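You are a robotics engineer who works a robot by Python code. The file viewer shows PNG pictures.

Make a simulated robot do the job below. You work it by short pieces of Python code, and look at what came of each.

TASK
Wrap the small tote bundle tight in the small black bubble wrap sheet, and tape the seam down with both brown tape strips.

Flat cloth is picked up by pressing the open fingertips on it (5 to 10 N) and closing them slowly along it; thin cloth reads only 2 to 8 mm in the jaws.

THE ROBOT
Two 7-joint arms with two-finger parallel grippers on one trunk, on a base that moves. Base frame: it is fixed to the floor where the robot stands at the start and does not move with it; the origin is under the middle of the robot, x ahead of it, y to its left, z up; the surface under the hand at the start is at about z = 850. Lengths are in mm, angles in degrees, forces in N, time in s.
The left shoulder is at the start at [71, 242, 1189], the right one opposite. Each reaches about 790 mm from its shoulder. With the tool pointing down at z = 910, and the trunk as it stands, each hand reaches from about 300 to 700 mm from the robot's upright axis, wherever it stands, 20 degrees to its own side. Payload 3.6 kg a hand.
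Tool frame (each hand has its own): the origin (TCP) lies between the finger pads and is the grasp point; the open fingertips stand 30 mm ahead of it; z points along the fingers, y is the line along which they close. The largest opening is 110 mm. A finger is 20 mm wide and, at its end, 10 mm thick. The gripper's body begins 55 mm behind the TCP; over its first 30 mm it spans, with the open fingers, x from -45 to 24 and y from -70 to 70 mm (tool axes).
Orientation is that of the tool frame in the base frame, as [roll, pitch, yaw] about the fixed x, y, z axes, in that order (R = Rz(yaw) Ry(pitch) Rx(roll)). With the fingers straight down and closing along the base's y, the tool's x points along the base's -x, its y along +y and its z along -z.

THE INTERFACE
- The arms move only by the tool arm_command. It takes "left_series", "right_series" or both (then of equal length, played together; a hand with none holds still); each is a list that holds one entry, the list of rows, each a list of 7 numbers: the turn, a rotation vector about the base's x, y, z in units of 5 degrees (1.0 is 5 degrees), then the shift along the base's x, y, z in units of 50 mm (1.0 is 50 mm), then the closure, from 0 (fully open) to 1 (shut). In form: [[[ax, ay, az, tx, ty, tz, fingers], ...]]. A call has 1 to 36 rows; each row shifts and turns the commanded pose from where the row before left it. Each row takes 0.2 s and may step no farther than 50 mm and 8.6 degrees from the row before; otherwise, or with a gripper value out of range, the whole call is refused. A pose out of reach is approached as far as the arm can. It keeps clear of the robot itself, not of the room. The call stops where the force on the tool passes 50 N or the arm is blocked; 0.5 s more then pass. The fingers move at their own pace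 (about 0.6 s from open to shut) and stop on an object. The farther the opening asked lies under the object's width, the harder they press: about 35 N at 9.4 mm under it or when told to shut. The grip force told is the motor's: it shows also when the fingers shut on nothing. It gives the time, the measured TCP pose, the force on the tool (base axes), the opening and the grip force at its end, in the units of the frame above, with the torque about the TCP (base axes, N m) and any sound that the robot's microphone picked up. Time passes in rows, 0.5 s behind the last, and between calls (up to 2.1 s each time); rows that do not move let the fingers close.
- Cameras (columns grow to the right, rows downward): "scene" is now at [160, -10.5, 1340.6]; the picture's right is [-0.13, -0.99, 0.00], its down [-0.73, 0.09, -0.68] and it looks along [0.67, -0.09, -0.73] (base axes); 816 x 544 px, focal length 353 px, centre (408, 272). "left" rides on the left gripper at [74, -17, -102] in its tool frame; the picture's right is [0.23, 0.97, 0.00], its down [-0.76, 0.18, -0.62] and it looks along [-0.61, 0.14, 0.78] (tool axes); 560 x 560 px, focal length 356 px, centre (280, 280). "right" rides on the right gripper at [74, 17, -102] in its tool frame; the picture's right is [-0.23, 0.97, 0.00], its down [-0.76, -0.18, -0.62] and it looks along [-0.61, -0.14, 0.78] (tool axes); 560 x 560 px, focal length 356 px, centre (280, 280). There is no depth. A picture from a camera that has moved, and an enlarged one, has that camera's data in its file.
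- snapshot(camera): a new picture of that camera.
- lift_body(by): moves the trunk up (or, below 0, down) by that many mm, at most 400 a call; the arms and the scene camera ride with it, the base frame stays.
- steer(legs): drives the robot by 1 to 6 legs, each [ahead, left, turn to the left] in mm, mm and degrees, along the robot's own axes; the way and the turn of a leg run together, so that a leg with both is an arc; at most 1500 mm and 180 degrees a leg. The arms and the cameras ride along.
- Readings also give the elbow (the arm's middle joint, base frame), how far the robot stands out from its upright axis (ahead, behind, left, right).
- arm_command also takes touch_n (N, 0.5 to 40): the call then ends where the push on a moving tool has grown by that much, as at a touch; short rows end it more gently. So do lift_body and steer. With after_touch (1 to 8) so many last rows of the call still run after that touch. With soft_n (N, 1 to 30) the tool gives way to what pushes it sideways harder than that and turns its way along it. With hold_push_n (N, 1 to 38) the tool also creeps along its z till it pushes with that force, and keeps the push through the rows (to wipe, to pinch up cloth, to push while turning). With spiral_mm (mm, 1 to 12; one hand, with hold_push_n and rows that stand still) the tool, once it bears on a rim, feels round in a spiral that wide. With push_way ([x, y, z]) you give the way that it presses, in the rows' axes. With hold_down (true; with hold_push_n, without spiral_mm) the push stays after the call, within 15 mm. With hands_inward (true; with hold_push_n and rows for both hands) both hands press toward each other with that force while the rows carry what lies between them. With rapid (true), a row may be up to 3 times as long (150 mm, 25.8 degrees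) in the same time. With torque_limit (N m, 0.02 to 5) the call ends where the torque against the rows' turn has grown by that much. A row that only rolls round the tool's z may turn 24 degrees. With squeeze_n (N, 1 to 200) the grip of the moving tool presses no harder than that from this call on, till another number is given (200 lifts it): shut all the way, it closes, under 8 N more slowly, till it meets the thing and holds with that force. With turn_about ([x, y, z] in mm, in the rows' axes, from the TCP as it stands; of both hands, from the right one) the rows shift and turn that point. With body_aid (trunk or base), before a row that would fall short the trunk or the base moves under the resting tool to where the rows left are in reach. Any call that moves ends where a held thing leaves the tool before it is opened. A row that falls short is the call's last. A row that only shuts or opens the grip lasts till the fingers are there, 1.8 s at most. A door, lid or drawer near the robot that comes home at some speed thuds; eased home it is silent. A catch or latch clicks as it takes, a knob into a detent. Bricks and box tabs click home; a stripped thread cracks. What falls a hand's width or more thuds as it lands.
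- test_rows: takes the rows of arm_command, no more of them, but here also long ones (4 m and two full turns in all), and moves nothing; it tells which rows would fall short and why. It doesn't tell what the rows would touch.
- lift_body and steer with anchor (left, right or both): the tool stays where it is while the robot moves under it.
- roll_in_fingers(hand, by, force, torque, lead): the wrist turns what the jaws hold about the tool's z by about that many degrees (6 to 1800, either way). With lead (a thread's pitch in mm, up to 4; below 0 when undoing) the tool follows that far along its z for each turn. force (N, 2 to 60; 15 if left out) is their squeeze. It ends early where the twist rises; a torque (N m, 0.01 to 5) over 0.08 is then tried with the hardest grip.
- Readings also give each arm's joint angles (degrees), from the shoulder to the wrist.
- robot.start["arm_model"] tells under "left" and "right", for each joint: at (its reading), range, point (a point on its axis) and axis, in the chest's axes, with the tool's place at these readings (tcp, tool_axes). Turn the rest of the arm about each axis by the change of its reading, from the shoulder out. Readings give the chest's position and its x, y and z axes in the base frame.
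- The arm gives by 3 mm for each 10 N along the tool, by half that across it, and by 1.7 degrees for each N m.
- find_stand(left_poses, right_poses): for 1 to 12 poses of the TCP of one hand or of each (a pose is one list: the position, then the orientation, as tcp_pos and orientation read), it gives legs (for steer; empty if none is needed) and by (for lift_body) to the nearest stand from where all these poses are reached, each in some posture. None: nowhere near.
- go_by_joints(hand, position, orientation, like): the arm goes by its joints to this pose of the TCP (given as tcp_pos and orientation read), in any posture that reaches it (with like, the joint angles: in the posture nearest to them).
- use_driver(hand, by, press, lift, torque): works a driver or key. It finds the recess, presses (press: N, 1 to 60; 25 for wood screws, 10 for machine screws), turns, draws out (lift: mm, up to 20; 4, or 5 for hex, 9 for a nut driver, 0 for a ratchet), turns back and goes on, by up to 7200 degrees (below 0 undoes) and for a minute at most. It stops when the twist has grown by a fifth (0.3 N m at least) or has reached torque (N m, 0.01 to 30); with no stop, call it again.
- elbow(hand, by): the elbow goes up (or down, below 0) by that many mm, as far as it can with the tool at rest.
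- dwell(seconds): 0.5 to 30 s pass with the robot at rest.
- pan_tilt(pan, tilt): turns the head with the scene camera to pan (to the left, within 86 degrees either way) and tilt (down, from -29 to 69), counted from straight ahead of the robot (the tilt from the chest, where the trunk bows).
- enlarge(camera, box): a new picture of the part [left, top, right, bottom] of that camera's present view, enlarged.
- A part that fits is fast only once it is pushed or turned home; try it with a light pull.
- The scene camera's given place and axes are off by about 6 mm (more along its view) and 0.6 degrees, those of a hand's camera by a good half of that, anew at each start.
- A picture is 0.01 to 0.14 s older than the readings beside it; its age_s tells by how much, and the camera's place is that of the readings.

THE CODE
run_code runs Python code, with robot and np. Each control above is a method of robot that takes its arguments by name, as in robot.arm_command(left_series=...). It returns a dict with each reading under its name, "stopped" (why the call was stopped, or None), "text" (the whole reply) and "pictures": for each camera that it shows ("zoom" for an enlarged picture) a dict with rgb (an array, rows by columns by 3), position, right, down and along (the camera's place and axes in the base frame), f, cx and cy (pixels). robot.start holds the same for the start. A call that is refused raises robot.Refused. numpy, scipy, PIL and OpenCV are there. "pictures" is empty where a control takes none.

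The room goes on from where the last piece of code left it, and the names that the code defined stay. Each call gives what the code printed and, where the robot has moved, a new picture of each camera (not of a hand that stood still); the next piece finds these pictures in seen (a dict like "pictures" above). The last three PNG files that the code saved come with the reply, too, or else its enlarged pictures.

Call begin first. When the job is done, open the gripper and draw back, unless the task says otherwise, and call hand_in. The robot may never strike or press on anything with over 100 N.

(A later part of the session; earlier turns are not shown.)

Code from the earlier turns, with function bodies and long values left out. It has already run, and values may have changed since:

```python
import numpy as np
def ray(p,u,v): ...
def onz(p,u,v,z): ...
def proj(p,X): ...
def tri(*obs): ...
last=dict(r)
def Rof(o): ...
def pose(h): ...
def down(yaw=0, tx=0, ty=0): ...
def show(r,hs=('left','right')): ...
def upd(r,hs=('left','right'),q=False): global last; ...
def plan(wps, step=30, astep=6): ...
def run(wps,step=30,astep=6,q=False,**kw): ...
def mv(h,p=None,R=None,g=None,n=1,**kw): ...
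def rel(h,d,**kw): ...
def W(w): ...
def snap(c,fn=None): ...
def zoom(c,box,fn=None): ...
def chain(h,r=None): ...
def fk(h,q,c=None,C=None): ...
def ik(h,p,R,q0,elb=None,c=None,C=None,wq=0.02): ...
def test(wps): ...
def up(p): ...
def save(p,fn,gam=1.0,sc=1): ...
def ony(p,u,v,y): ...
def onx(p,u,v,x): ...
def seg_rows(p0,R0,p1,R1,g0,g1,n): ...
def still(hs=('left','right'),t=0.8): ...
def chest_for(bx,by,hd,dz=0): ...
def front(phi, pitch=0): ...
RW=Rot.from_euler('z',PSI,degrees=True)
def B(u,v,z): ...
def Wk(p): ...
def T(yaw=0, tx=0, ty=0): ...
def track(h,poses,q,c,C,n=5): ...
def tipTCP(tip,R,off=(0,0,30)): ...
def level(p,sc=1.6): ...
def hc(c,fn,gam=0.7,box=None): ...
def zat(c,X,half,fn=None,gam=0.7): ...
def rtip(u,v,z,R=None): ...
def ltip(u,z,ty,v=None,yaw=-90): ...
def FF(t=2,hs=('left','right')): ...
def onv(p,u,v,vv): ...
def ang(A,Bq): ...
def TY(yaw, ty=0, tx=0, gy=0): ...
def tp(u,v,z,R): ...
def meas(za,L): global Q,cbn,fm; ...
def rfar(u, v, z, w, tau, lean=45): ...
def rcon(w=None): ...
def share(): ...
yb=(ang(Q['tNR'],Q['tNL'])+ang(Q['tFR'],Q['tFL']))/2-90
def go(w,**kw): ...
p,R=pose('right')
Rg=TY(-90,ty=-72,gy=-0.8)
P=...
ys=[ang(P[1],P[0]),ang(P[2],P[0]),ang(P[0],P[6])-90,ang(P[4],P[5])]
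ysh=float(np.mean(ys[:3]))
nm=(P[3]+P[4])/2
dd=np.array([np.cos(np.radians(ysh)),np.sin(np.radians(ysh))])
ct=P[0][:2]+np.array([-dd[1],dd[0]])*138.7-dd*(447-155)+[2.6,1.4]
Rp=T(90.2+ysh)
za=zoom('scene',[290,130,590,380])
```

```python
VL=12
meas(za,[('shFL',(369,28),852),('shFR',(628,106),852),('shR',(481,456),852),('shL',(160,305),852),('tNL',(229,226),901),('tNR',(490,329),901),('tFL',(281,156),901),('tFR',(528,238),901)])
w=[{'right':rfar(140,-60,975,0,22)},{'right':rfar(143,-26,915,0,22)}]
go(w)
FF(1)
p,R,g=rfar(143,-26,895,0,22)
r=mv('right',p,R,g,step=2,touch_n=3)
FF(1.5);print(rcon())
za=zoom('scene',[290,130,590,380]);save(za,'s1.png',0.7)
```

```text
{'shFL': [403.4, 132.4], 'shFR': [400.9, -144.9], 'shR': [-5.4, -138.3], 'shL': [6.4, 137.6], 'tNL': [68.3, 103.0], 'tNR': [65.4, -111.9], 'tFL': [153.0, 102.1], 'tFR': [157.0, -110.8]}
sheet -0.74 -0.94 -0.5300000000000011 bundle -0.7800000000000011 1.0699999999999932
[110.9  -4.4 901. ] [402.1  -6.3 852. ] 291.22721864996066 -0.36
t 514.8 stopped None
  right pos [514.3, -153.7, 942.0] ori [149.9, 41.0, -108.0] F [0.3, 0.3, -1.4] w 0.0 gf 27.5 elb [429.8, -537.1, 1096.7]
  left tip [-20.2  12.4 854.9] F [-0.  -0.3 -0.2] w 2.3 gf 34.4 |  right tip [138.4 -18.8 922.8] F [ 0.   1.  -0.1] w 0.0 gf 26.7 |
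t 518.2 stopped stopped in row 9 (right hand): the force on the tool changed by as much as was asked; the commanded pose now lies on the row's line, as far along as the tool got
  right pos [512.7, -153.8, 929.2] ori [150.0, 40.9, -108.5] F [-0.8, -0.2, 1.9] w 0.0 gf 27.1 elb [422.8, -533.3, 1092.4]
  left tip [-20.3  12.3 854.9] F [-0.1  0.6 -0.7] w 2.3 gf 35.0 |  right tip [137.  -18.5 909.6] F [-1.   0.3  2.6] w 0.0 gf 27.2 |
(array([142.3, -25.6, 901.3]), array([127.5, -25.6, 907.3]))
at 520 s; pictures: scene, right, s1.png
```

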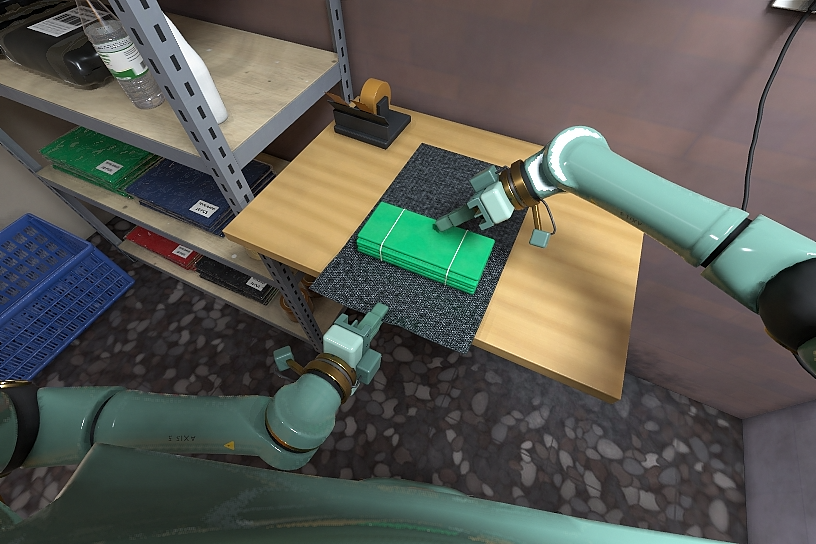

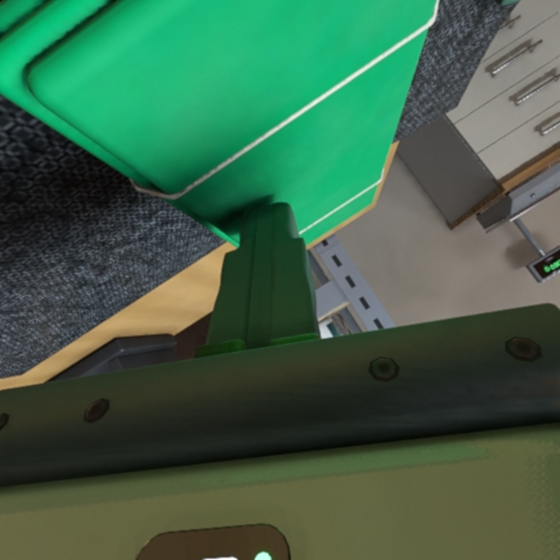

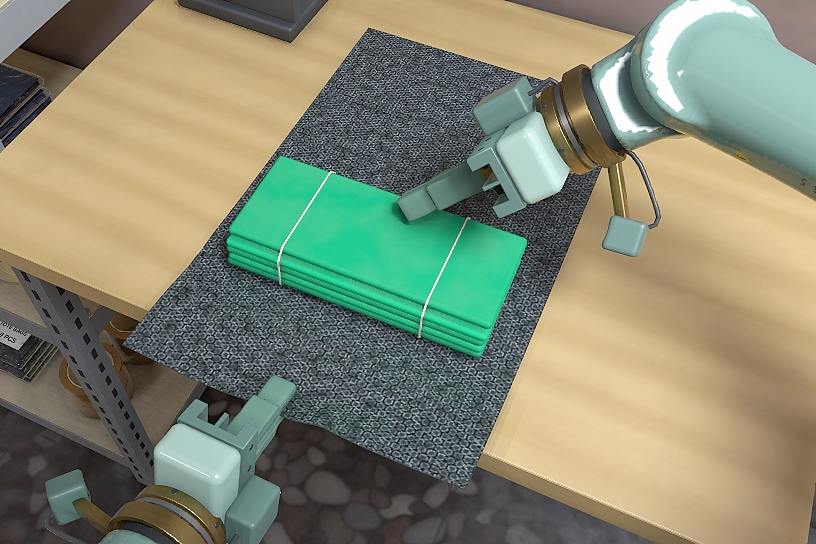

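```python
r=mv('right',None,None,None,n=4,hold_push_n=4.5,push_way=[0,0,-1],hold_down=True)
FF(1)
def lt(u,z,ty,v=12,gy=-0.8):
    R=TY(-90,ty=ty,gy=gy);return (tipTCP(B(u,v,z),R),R,None)
w=[{'left':lt(-8,880,-58)},{'left':lt(12,906,-42)},{'left':lt(38,924,-22,v=11.6)},{'left':lt(60,930,-5,v=11.3)}]
go(w,step=8,astep=4)
FF(1.5)
za=zoom('scene',[290,130,590,380]);save(za,'s1.png',0.7)
hc('left','s2.png')
```

```text
t 520.7 stopped None
  right pos [512.5, -153.9, 929.1] ori [150.0, 41.1, -108.5] F [-1.5, 0.7, 6.0] w 0.0 gf 27.1 elb [420.3, -535.2, 1087.8]
  left tip [-20.4  12.3 855. ] F [-0.5 -0.2  0.5] w 2.3 gf 35.1 |  right tip [136.8 -18.4 909.5] F [-1.5  0.1  4.2] w 0.0 gf 26.8 |
t 526.6 stopped None
  left pos [421.2, -106.6, 959.5] ori [175.0, 0.2, 91.6] F [-0.4, -0.1, 0.6] w 2.3 gf 35.0 elb [197.1, 84.6, 1077.2]
  left tip [ 58.4  11.1 929.2] F [-0.1 -0.8 -0.3] w 2.3 gf 35.2 |  right tip [136.8 -18.2 909.5] F [-0.3 -0.2  4.1] w 0.0 gf 26.9 |
at 528 s; pictures: scene, left, s1.png, s2.png
```

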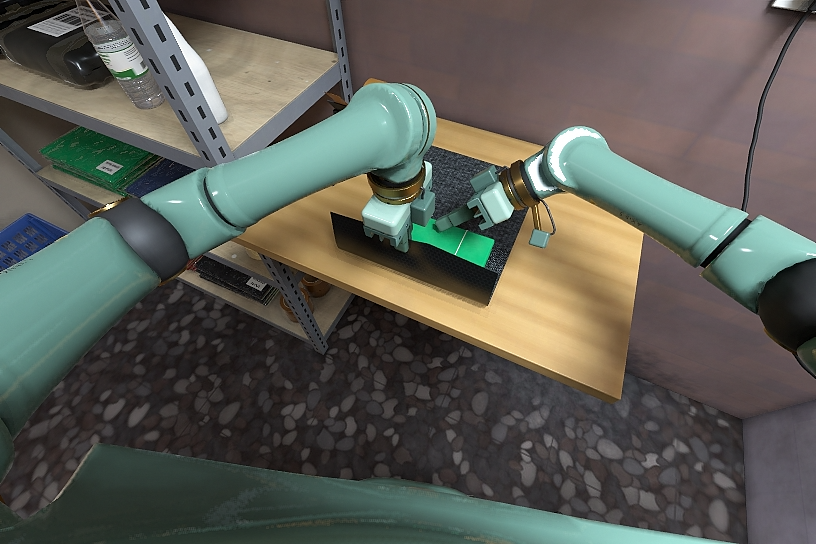

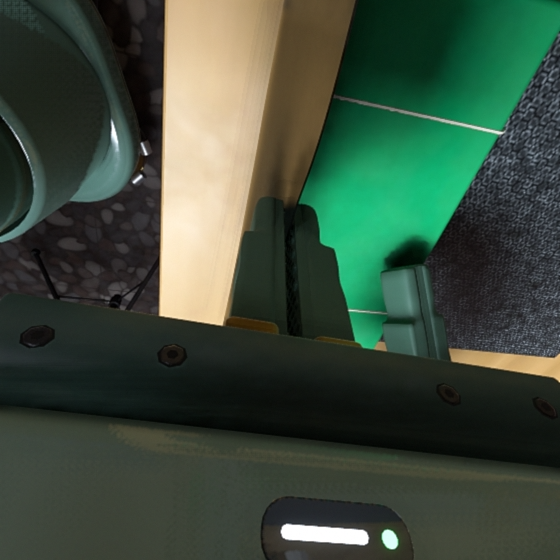

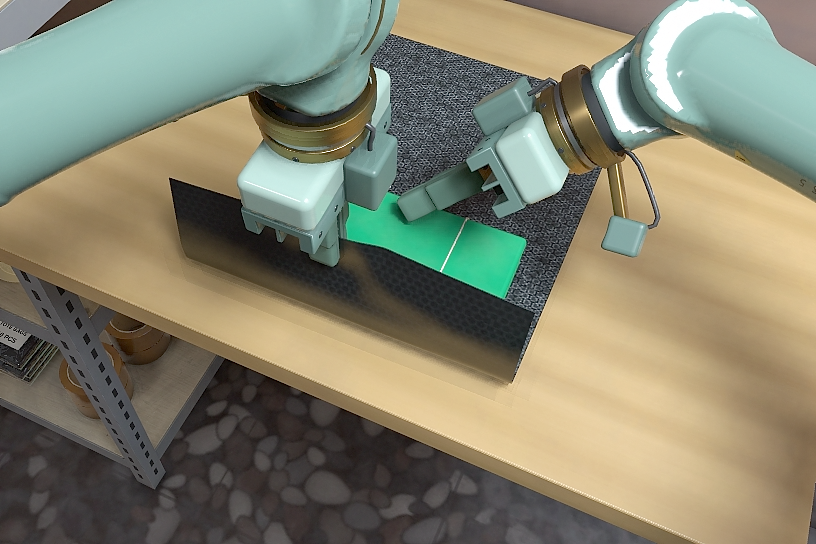

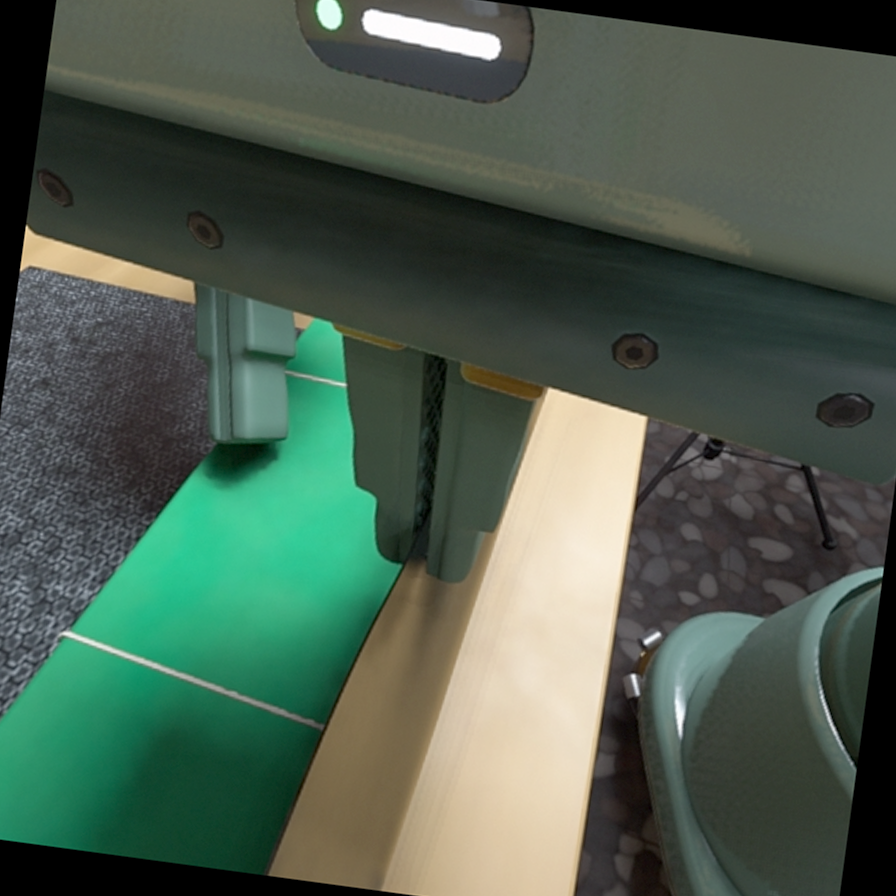

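```python
go([{'left':lt(74,930,5,v=11.1)}],step=4,astep=4);FF(1.5)
go([{'left':lt(79,932,8,v=11.0)}],step=2,astep=4,q=True);FF(1.5)
go([{'left':lt(82,932,8,v=11.0)}],step=2,astep=4,q=True);FF(1.5)
za=zoom('scene',[290,130,590,380]);save(za,'s1.png',0.7)
hc('left','s2.png');hc('right','s3.png')
```

```text
t 529.7 stopped None
  left pos [442.1, -106.1, 961.4] ori [-175.2, -0.3, 91.5] F [-0.9, -0.6, -0.3] w 2.3 gf 34.8 elb [229.8, 62.4, 1102.8]
  left tip [ 73.5  11.2 931.5] F [-0.3  1.3 -0.5] w 2.3 gf 34.9 |  right tip [137.  -18.1 909.6] F [-0.4  0.   3.9] w 0.0 gf 27.3 |
  left tip [ 79.2  11.3 930. ] F [-1.6 -0.  -1.7] w 2.3 gf 36.0 |  right tip [137.3 -18.8 909.6] F [0.3 0.2 4.4] w 0.0 gf 27.3 |
  left tip [ 81.7  12.  932. ] F [-1.5  1.  -1.4] w 2.3 gf 34.8 |  right tip [139.1 -17.8 908.4] F [2.  0.5 3. ] w 0.0 gf 27.8 |
at 536 s; pictures: scene, left, s1.png, s2.png, s3.png
```

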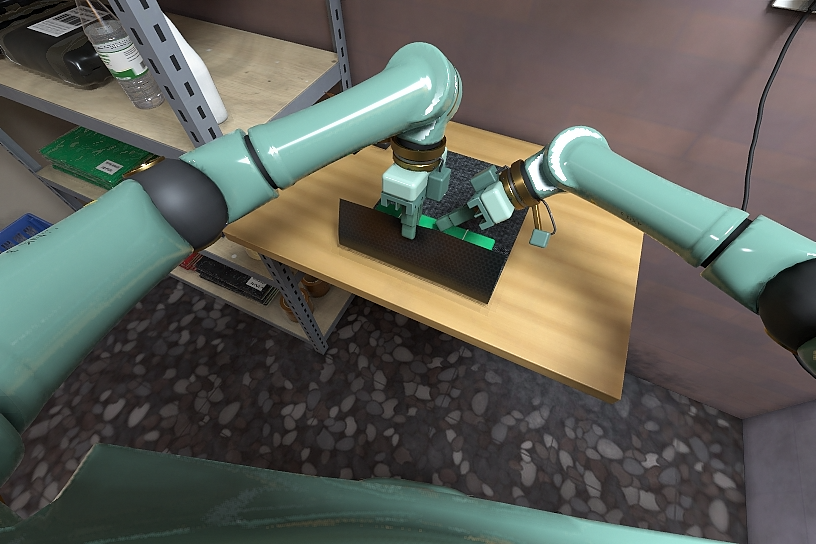

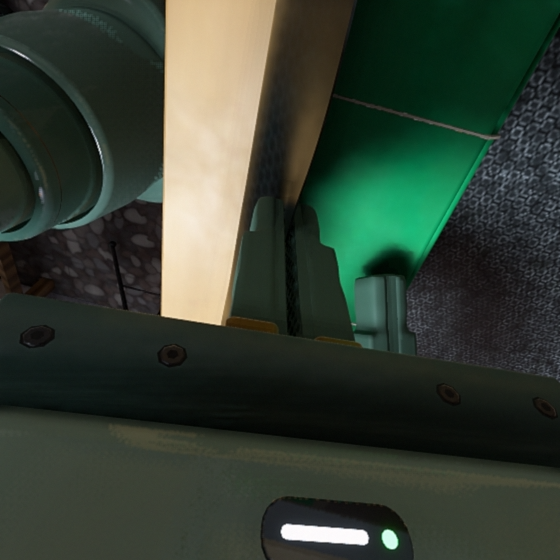

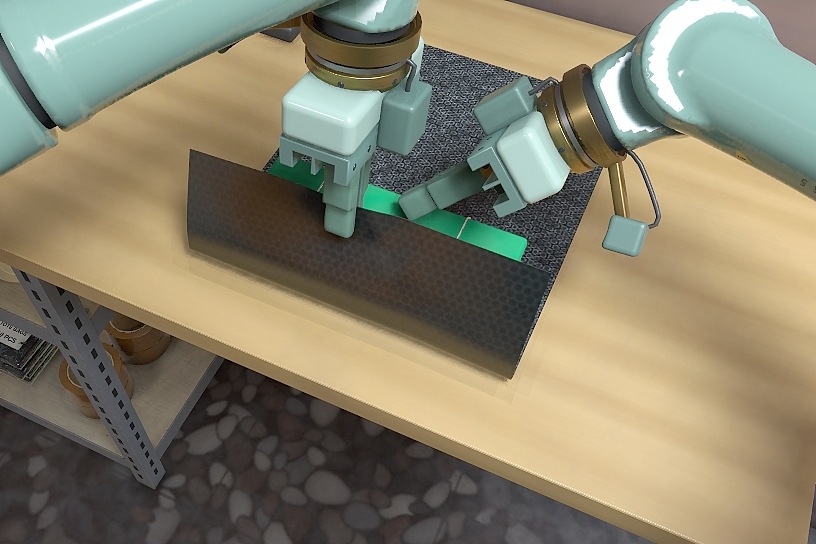

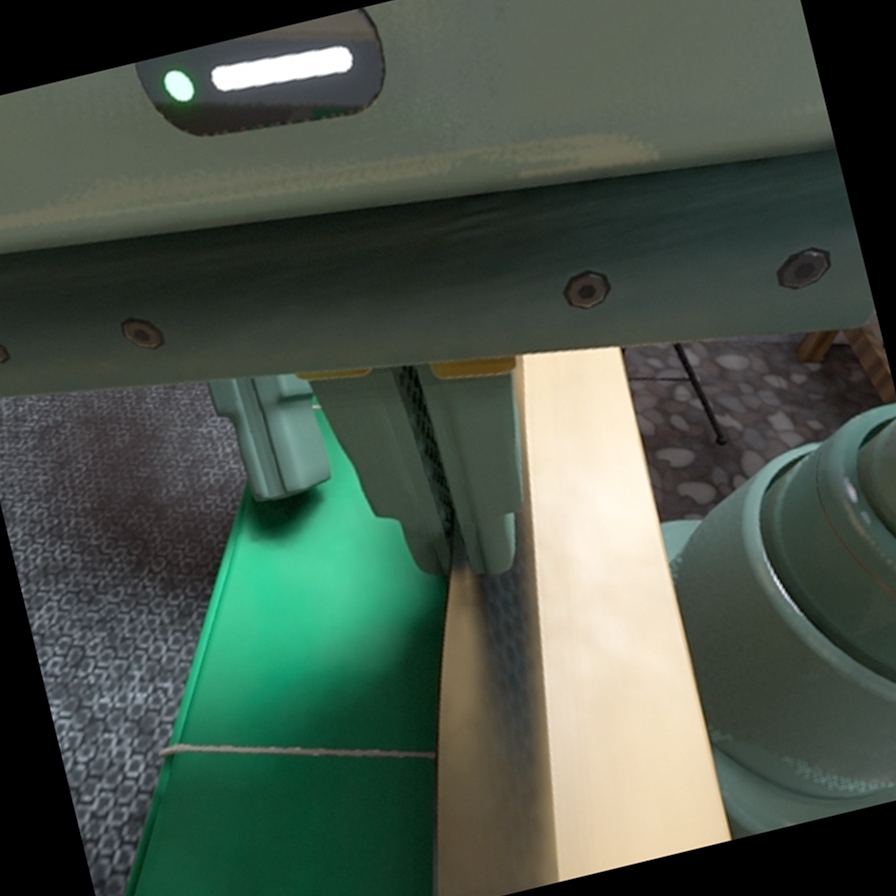

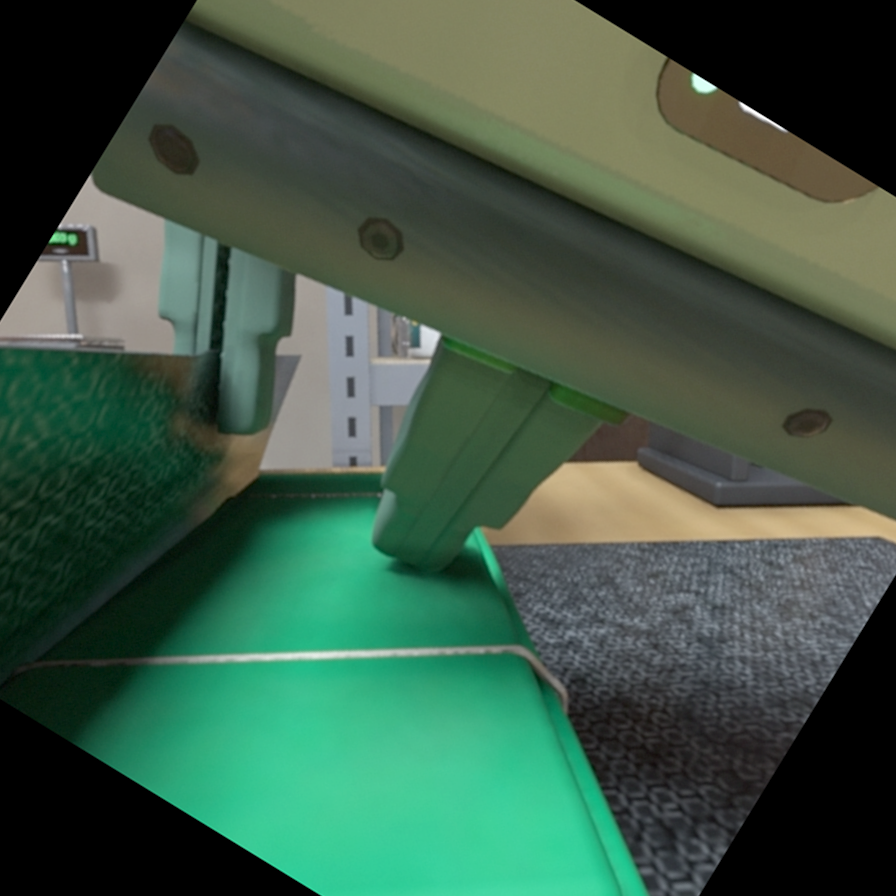

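```python
def slide(du,dv=0,dzr=0,dzl=0,step=4,**kw):
    d=RW.apply([du,dv,0])
    pl,Rl=pose('left');pr,Rr=pose('right')
    return go([{'left':(pl+d+[0,0,dzl],Rl,None),'right':(pr+d+[0,0,dzr],Rr,None)}],step=step,**kw)
slide(-45,dv=0.5,dzr=-0.3);FF(1.5);print(rcon())
za=zoom('scene',[290,130,590,380]);save(za,'s1.png',0.7)
hc('right','s3.png')
```

```text
t 539.1 stopped None
  left pos [407.5, -106.7, 962.8] ori [-171.5, 0.1, 91.1] F [0.1, 0.0, -1.2] w 2.3 gf 34.8 elb [221.7, 79.8, 1105.5]
  right pos [469.9, -154.2, 929.0] ori [150.1, 41.2, -108.7] F [3.0, -0.6, 6.6] w 0.0 gf 27.7 elb [420.8, -556.0, 1082.8]
  left tip [ 37.8  11.6 933.1] F [-0.   1.3 -2.1] w 2.3 gf 34.3 |  right tip [ 94.  -17.  909.5] F [ 2.6 -1.   5.3] w 0.0 gf 28.0 |
(array([ 99.3, -24.1, 901.3]), array([ 84.4, -24. , 907.3]))
at 541 s; pictures: scene, right, left, s1.png, s3.png
```

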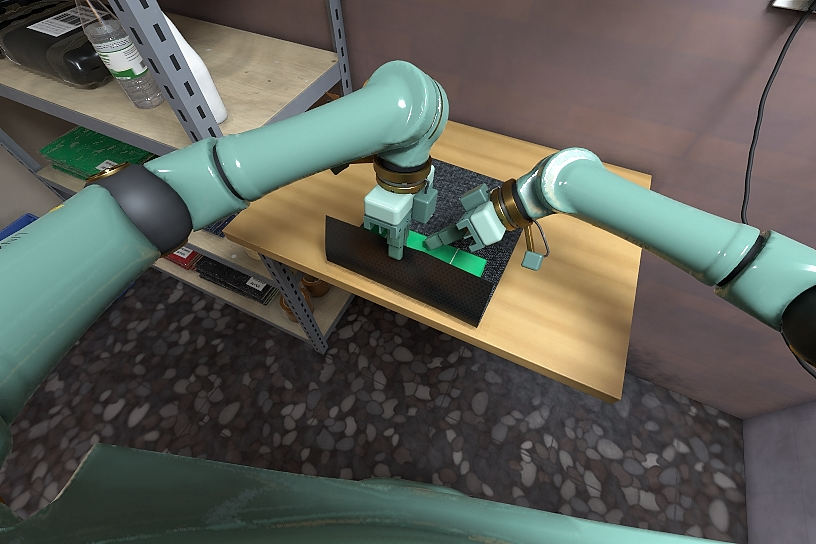

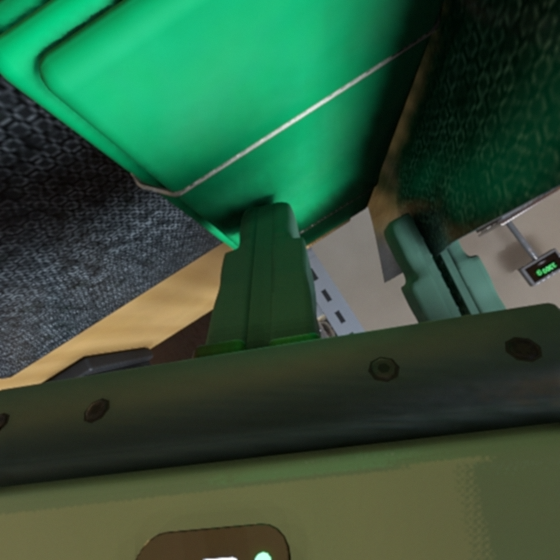

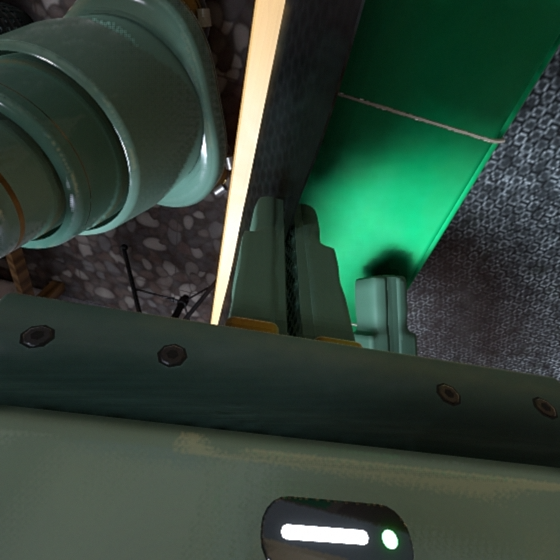

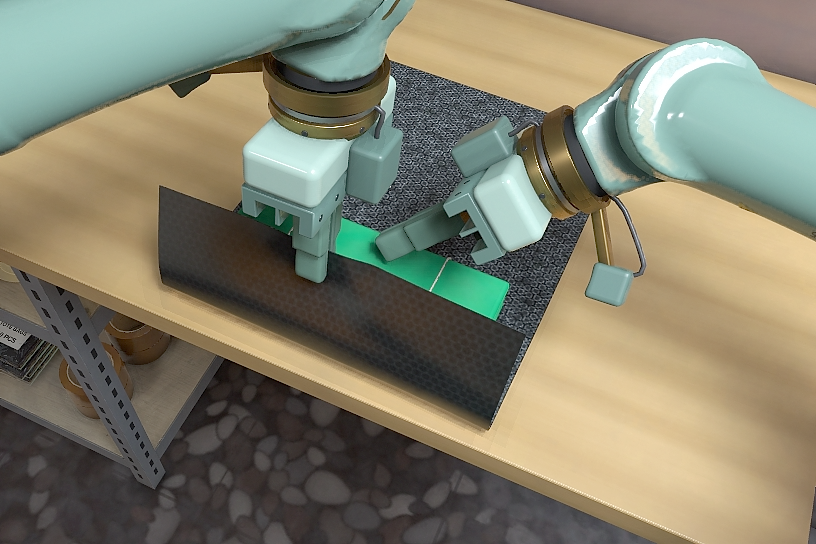

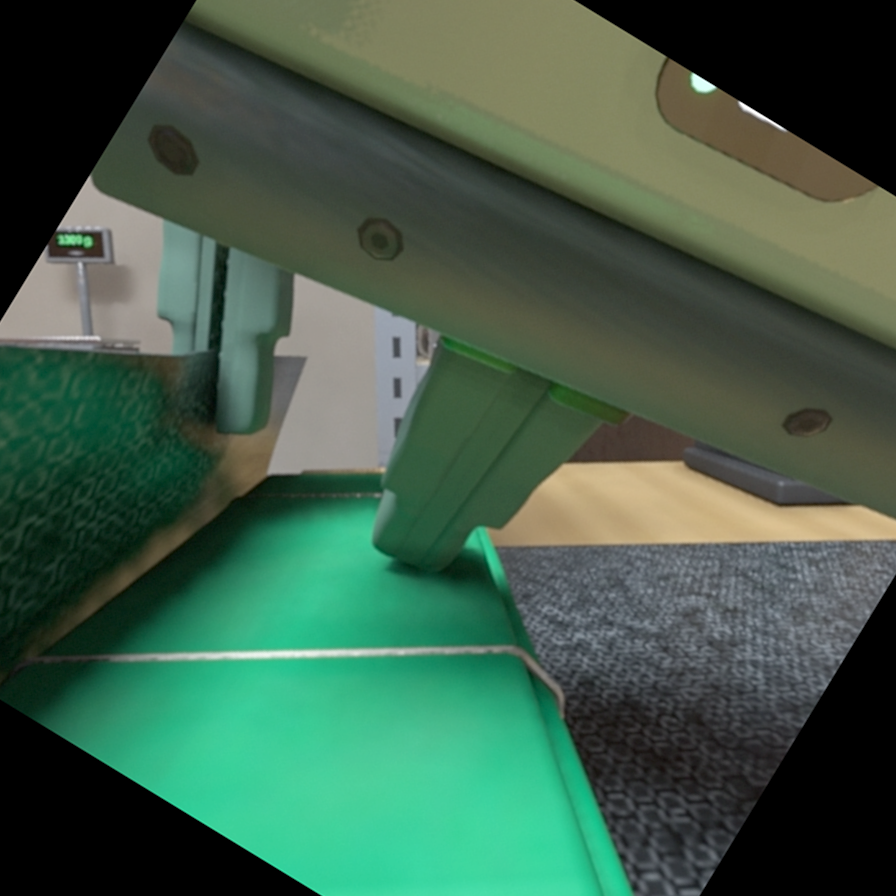

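```python
z1=zoom('scene',[430,150,560,340]);save(z1,'s1.png',0.6)
print(z1['rgb'].shape)
pr=hc('right','s3.png');pl=hc('left','s2.png')
```

```text
(544, 816, 3)
at 541 s; pictures: s1.png, s3.png, s2.png
```

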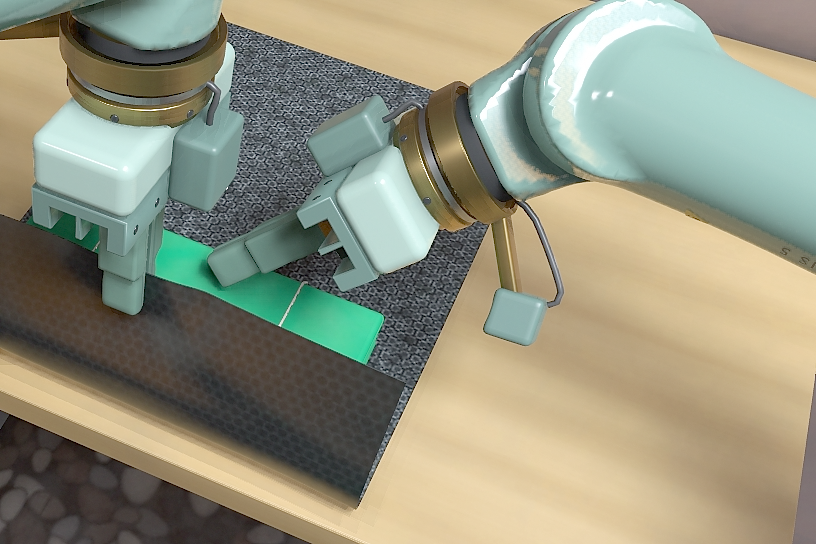

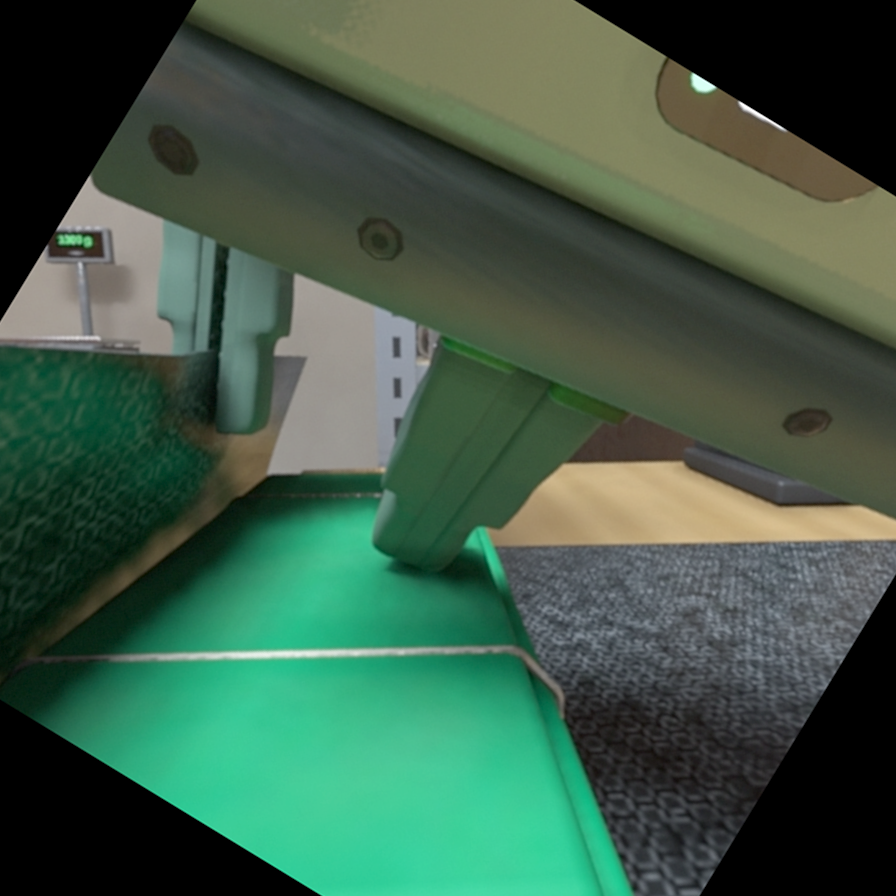

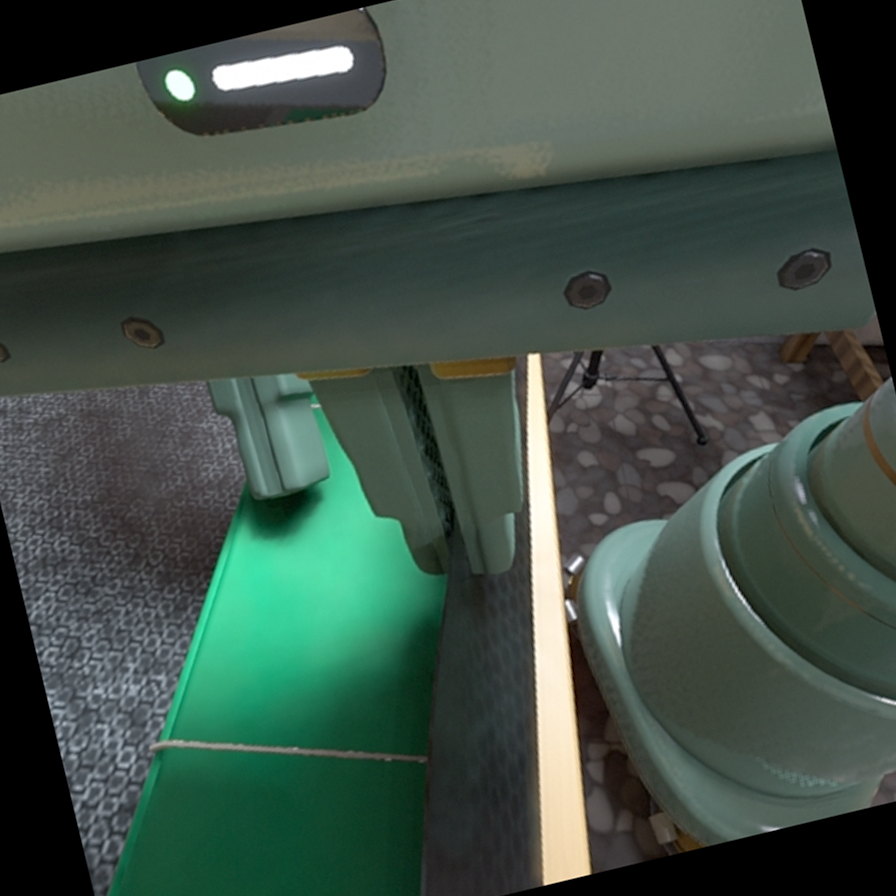

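```python
a=Wk(onz(z1,413,388,852));b=Wk(onz(z1,489,226,852));print('sheet right edge',a,b,ang(a,b))
a=Wk(onz(z1,231,23,852));b=Wk(onz(z1,432,89,852));print('sheet far edge',a,b,ang(b,a)-90)
a=Wk(onz(z1,164,228,901));b=Wk(onz(z1,383,315,901));print('bundle far edge',a,b,ang(b,a)-90)
a=Wk(onz(pr,480,530,901));b=Wk(onz(pr,612,893,901));print('bundle far edge (right cam)',a,b,ang(b,a)-90)
a=Wk(onz(pr,30,660,902));b=Wk(onz(pr,510,649,902));print('band R',a,b,ang(a,b))
a=Wk(onz(pl,420,759,902));b=Wk(onz(pl,165,744,902));print('band L',a,b,ang(a,b))
a=Wk(onz(pl,122,893,901));b=Wk(onz(pl,245,505,901));print('bundle far edge (left cam)',a,b,ang(b,a)-90)
print('flap corners',Wk(onz(za,160,186,944)),Wk(onz(za,525,335,944)))
```

```text
sheet right edge [ 104.1 -141.1  852. ] [ 247.1 -148.2  852. ] -2.86
sheet far edge [364.3  87.5 852. ] [359.  -75.3 852. ] -1.8700000000000045
bundle far edge [114.6  27.  901. ] [ 109.5 -111.3  901. ] -2.0999999999999943
bundle far edge (right cam) [116.5  -6.6 901. ] [ 112.5 -120.1  901. ] -2.030000000000001
band R [ 32.2 -72.5 902. ] [111.4 -76.2 902. ] -2.65
band L [ 48.9  60.7 902. ] [114.7  58.6 902. ] -1.79
bundle far edge (left cam) [115.   88.9 901. ] [111.6 -14.  901. ] -1.9300000000000068
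flap corners [ 50.2 144.5 944. ] [  41.4 -136.5  944. ]
at 541 s; pictures: none, as the robot has not moved
```

```python
d=RW.apply([-48,-5,0]);pl,Rl=pose('left');pr_,Rr=pose('right')
go([{'left':(pl+d+[0,0,-0.7],TY(-90,ty=8,gy=0),None),'right':(pr_+d,T(90,tx=45,ty=22),None)}],step=4)
FF(1.5);print(rcon())
za=zoom('scene',[290,130,590,380]);save(za,'s1.png',0.7)
pr=hc('right','s3.png');pl=hc('left','s2.png')
```

```text
t 543.6 stopped None
  left pos [360.7, -113.3, 961.7] ori [-172.0, 0.0, 92.6] F [-1.4, 0.8, -1.5] w 2.3 gf 35.3 elb [201.3, 104.3, 1098.3]
  right pos [422.3, -161.0, 929.4] ori [150.3, 41.3, -108.2] F [1.2, -1.6, 3.6] w 0.0 gf 27.2 elb [417.4, -573.9, 1083.0]
  left tip [ -9.5   7.4 931.6] F [-1.2  0.2 -0.6] w 2.3 gf 35.4 |  right tip [ 45.9 -21.8 909.8] F [ 0.5 -0.5  3.9] w 0.0 gf 27.3 |
(array([ 51.2, -28.9, 901.6]), array([ 36.4, -28.9, 907.5]))
at 545 s; pictures: scene, right, left, s1.png, s3.png, s2.png
```

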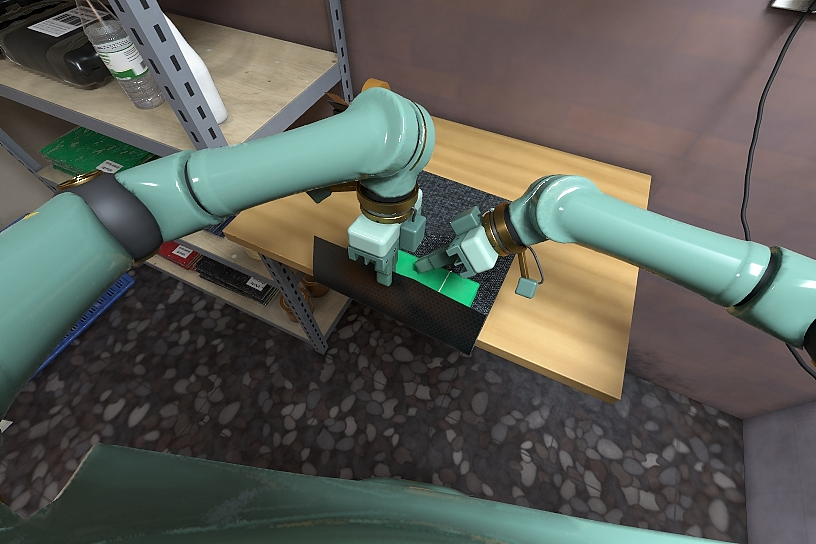

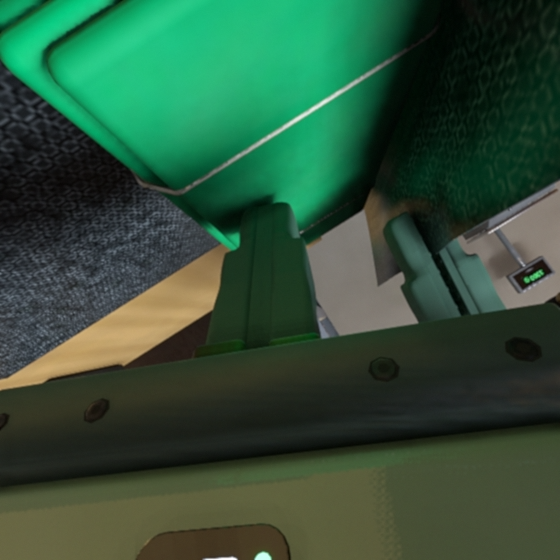

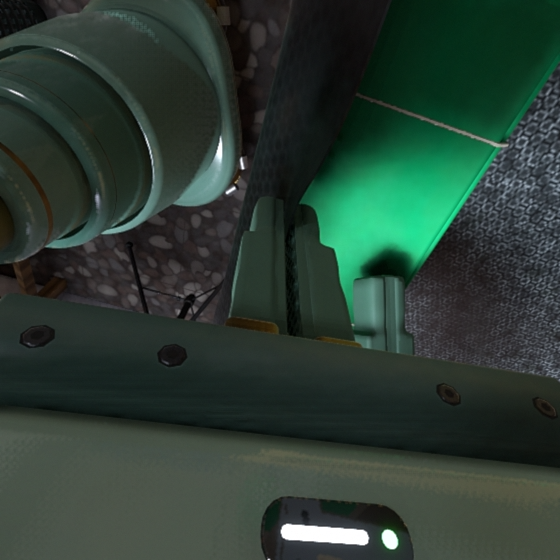

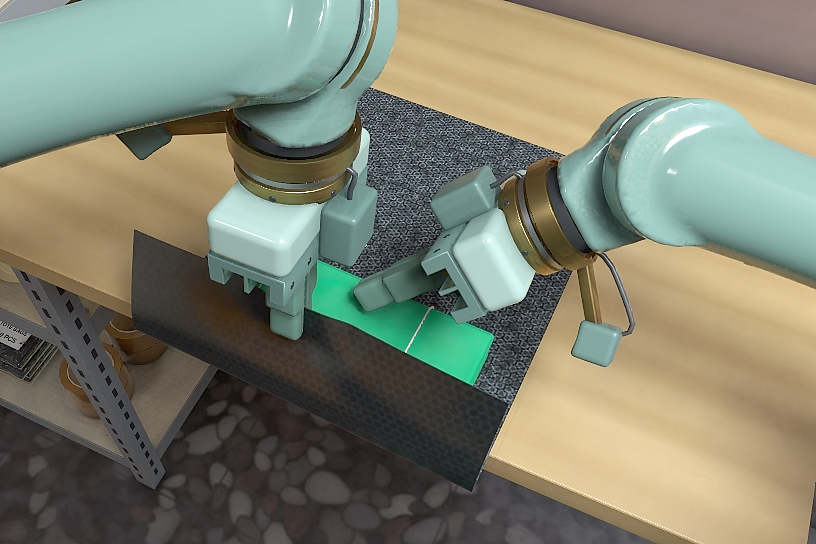

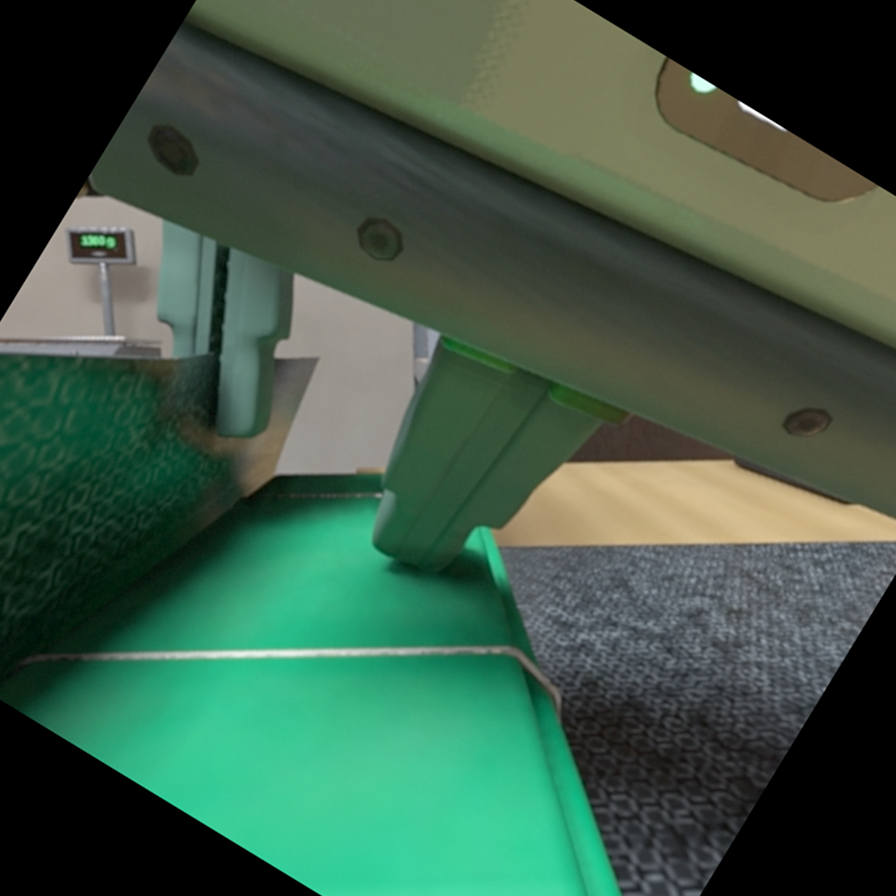

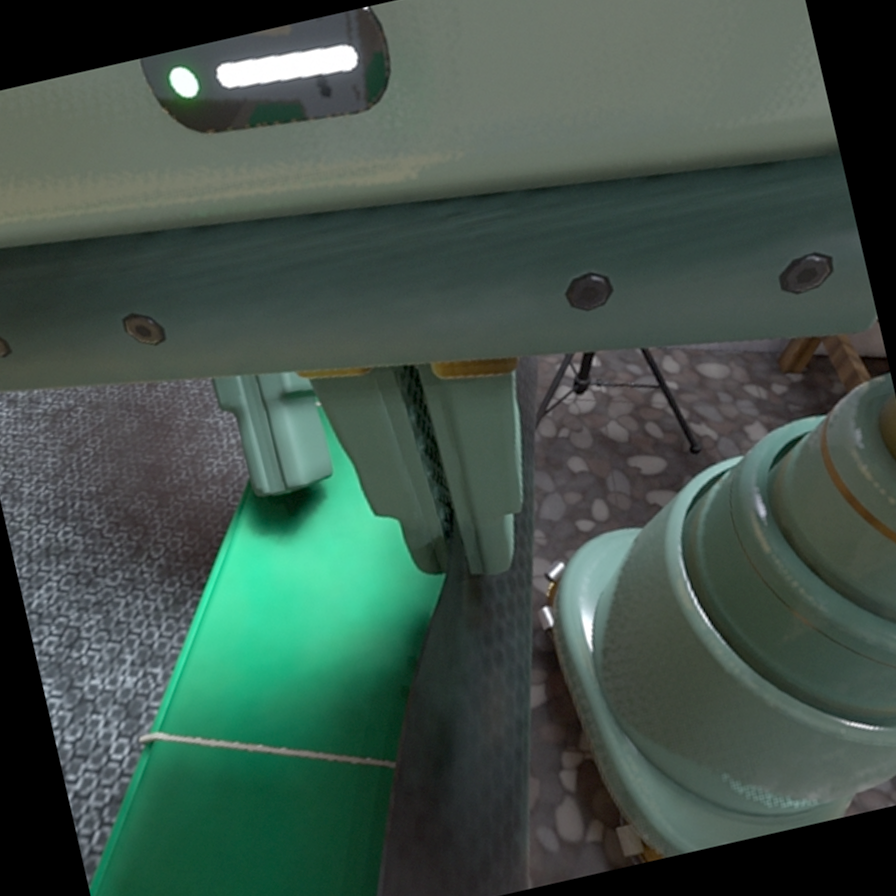

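```python
a=Wk(onz(za,503,427,852));b=Wk(onz(za,570,269,852));print('sheet right edge',a,b,ang(a,b))
a=Wk(onz(za,372,88,852));b=Wk(onz(za,555,154,852));print('sheet far edge',a,b,ang(b,a)-90)
a=Wk(onz(za,318,261,901));b=Wk(onz(za,493,335,901));print('bundle far edge',a,b,ang(b,a)-90)
a=Wk(onz(pr,482,530,901));b=Wk(onz(pr,598,893,901));print('bundle far edge (right cam)',a,b,ang(b,a)-90)
a=Wk(onz(pr,25,659,902));b=Wk(onz(pr,505,650,902));print('band R',a,b,ang(a,b))
a=Wk(onz(pl,392,764,902));b=Wk(onz(pl,155,736,902));print('band L',a,b,ang(a,b))
a=Wk(onz(pl,102,893,901));b=Wk(onz(pl,247,502,901));print('bundle far edge (left cam)',a,b,ang(b,a)-90)
print('flap corners',Wk(onz(za,135,230,943)),Wk(onz(za,510,405,943)))
```

```text
sheet right edge [  22.7 -145.3  852. ] [ 183.2 -149.4  852. ] -1.44
sheet far edge [317.8  90.5 852. ] [307.1 -99.8 852. ] -3.219999999999999
bundle far edge [ 67.5  25.1 901. ] [  61.6 -115.7  901. ] -2.3700000000000045
bundle far edge (right cam) [ 69.2  -7.2 901. ] [  63.9 -122.1  901. ] -2.6500000000000057
band R [-17.6 -74.  902. ] [ 63.  -77.9 902. ] -2.78
band L [  6.2  56.5 902. ] [ 68.4  53.4 902. ] -2.78
bundle far edge (left cam) [ 69.   85.7 901. ] [ 64.2 -19.  901. ] -2.6099999999999994
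flap corners [  8.  138.6 943. ] [  -9.6 -143.7  943. ]
at 545 s; pictures: none, as the robot has not moved
```

```python
GY=-2.6
def lt(u,z,ty,v=None,gy=None):
    gy=GY if gy is None else gy
    v=8.3+np.tan(np.radians(gy))*(u+10) if v is None else v
    R=TY(-90,ty=ty,gy=gy);return (tipTCP(B(u,v,z),R),R,None)
r=mv('right',None,None,None,n=4,hold_push_n=5,push_way=[0,0,-1],hold_down=True,q=True)
go([{'left':lt(-4,927,16)}],step=3,astep=3,q=True);FF(1.2)
go([{'left':lt(2,920,26)}],step=3,astep=3,q=True);FF(1.2)
go([{'left':lt(6,913,35)}],step=3,astep=3,q=True);FF(1.2)
za=zoom('scene',[290,130,590,380]);save(za,'s1.png',0.7)
pr=hc('right','s3.png');pl=hc('left','s2.png')
```

```text
left tip [ -4.2   7.3 927.2] F [-1.4  0.2 -0.6] w 2.3 gf 35.8 |  right tip [ 46.2 -22.4 909.9] F [0.9 1.3 5.7] w 0.0 gf 26.7 |
  left tip [  1.5   7.5 920.7] F [-0.6 -0.6 -1.7] w 2.3 gf 34.9 |  right tip [ 46.2 -22.6 909.9] F [ 0.1 -0.1  5.3] w 0.0 gf 27.4 |
  left tip [  5.6   8.7 912.4] F [-0.7 -0.5  0.1] w 2.3 gf 35.3 |  right tip [ 46.4 -22.6 909.9] F [ 1.1 -0.3  5.6] w 0.0 gf 27.4 |
at 554 s; pictures: scene, left, s1.png, s3.png, s2.png
```

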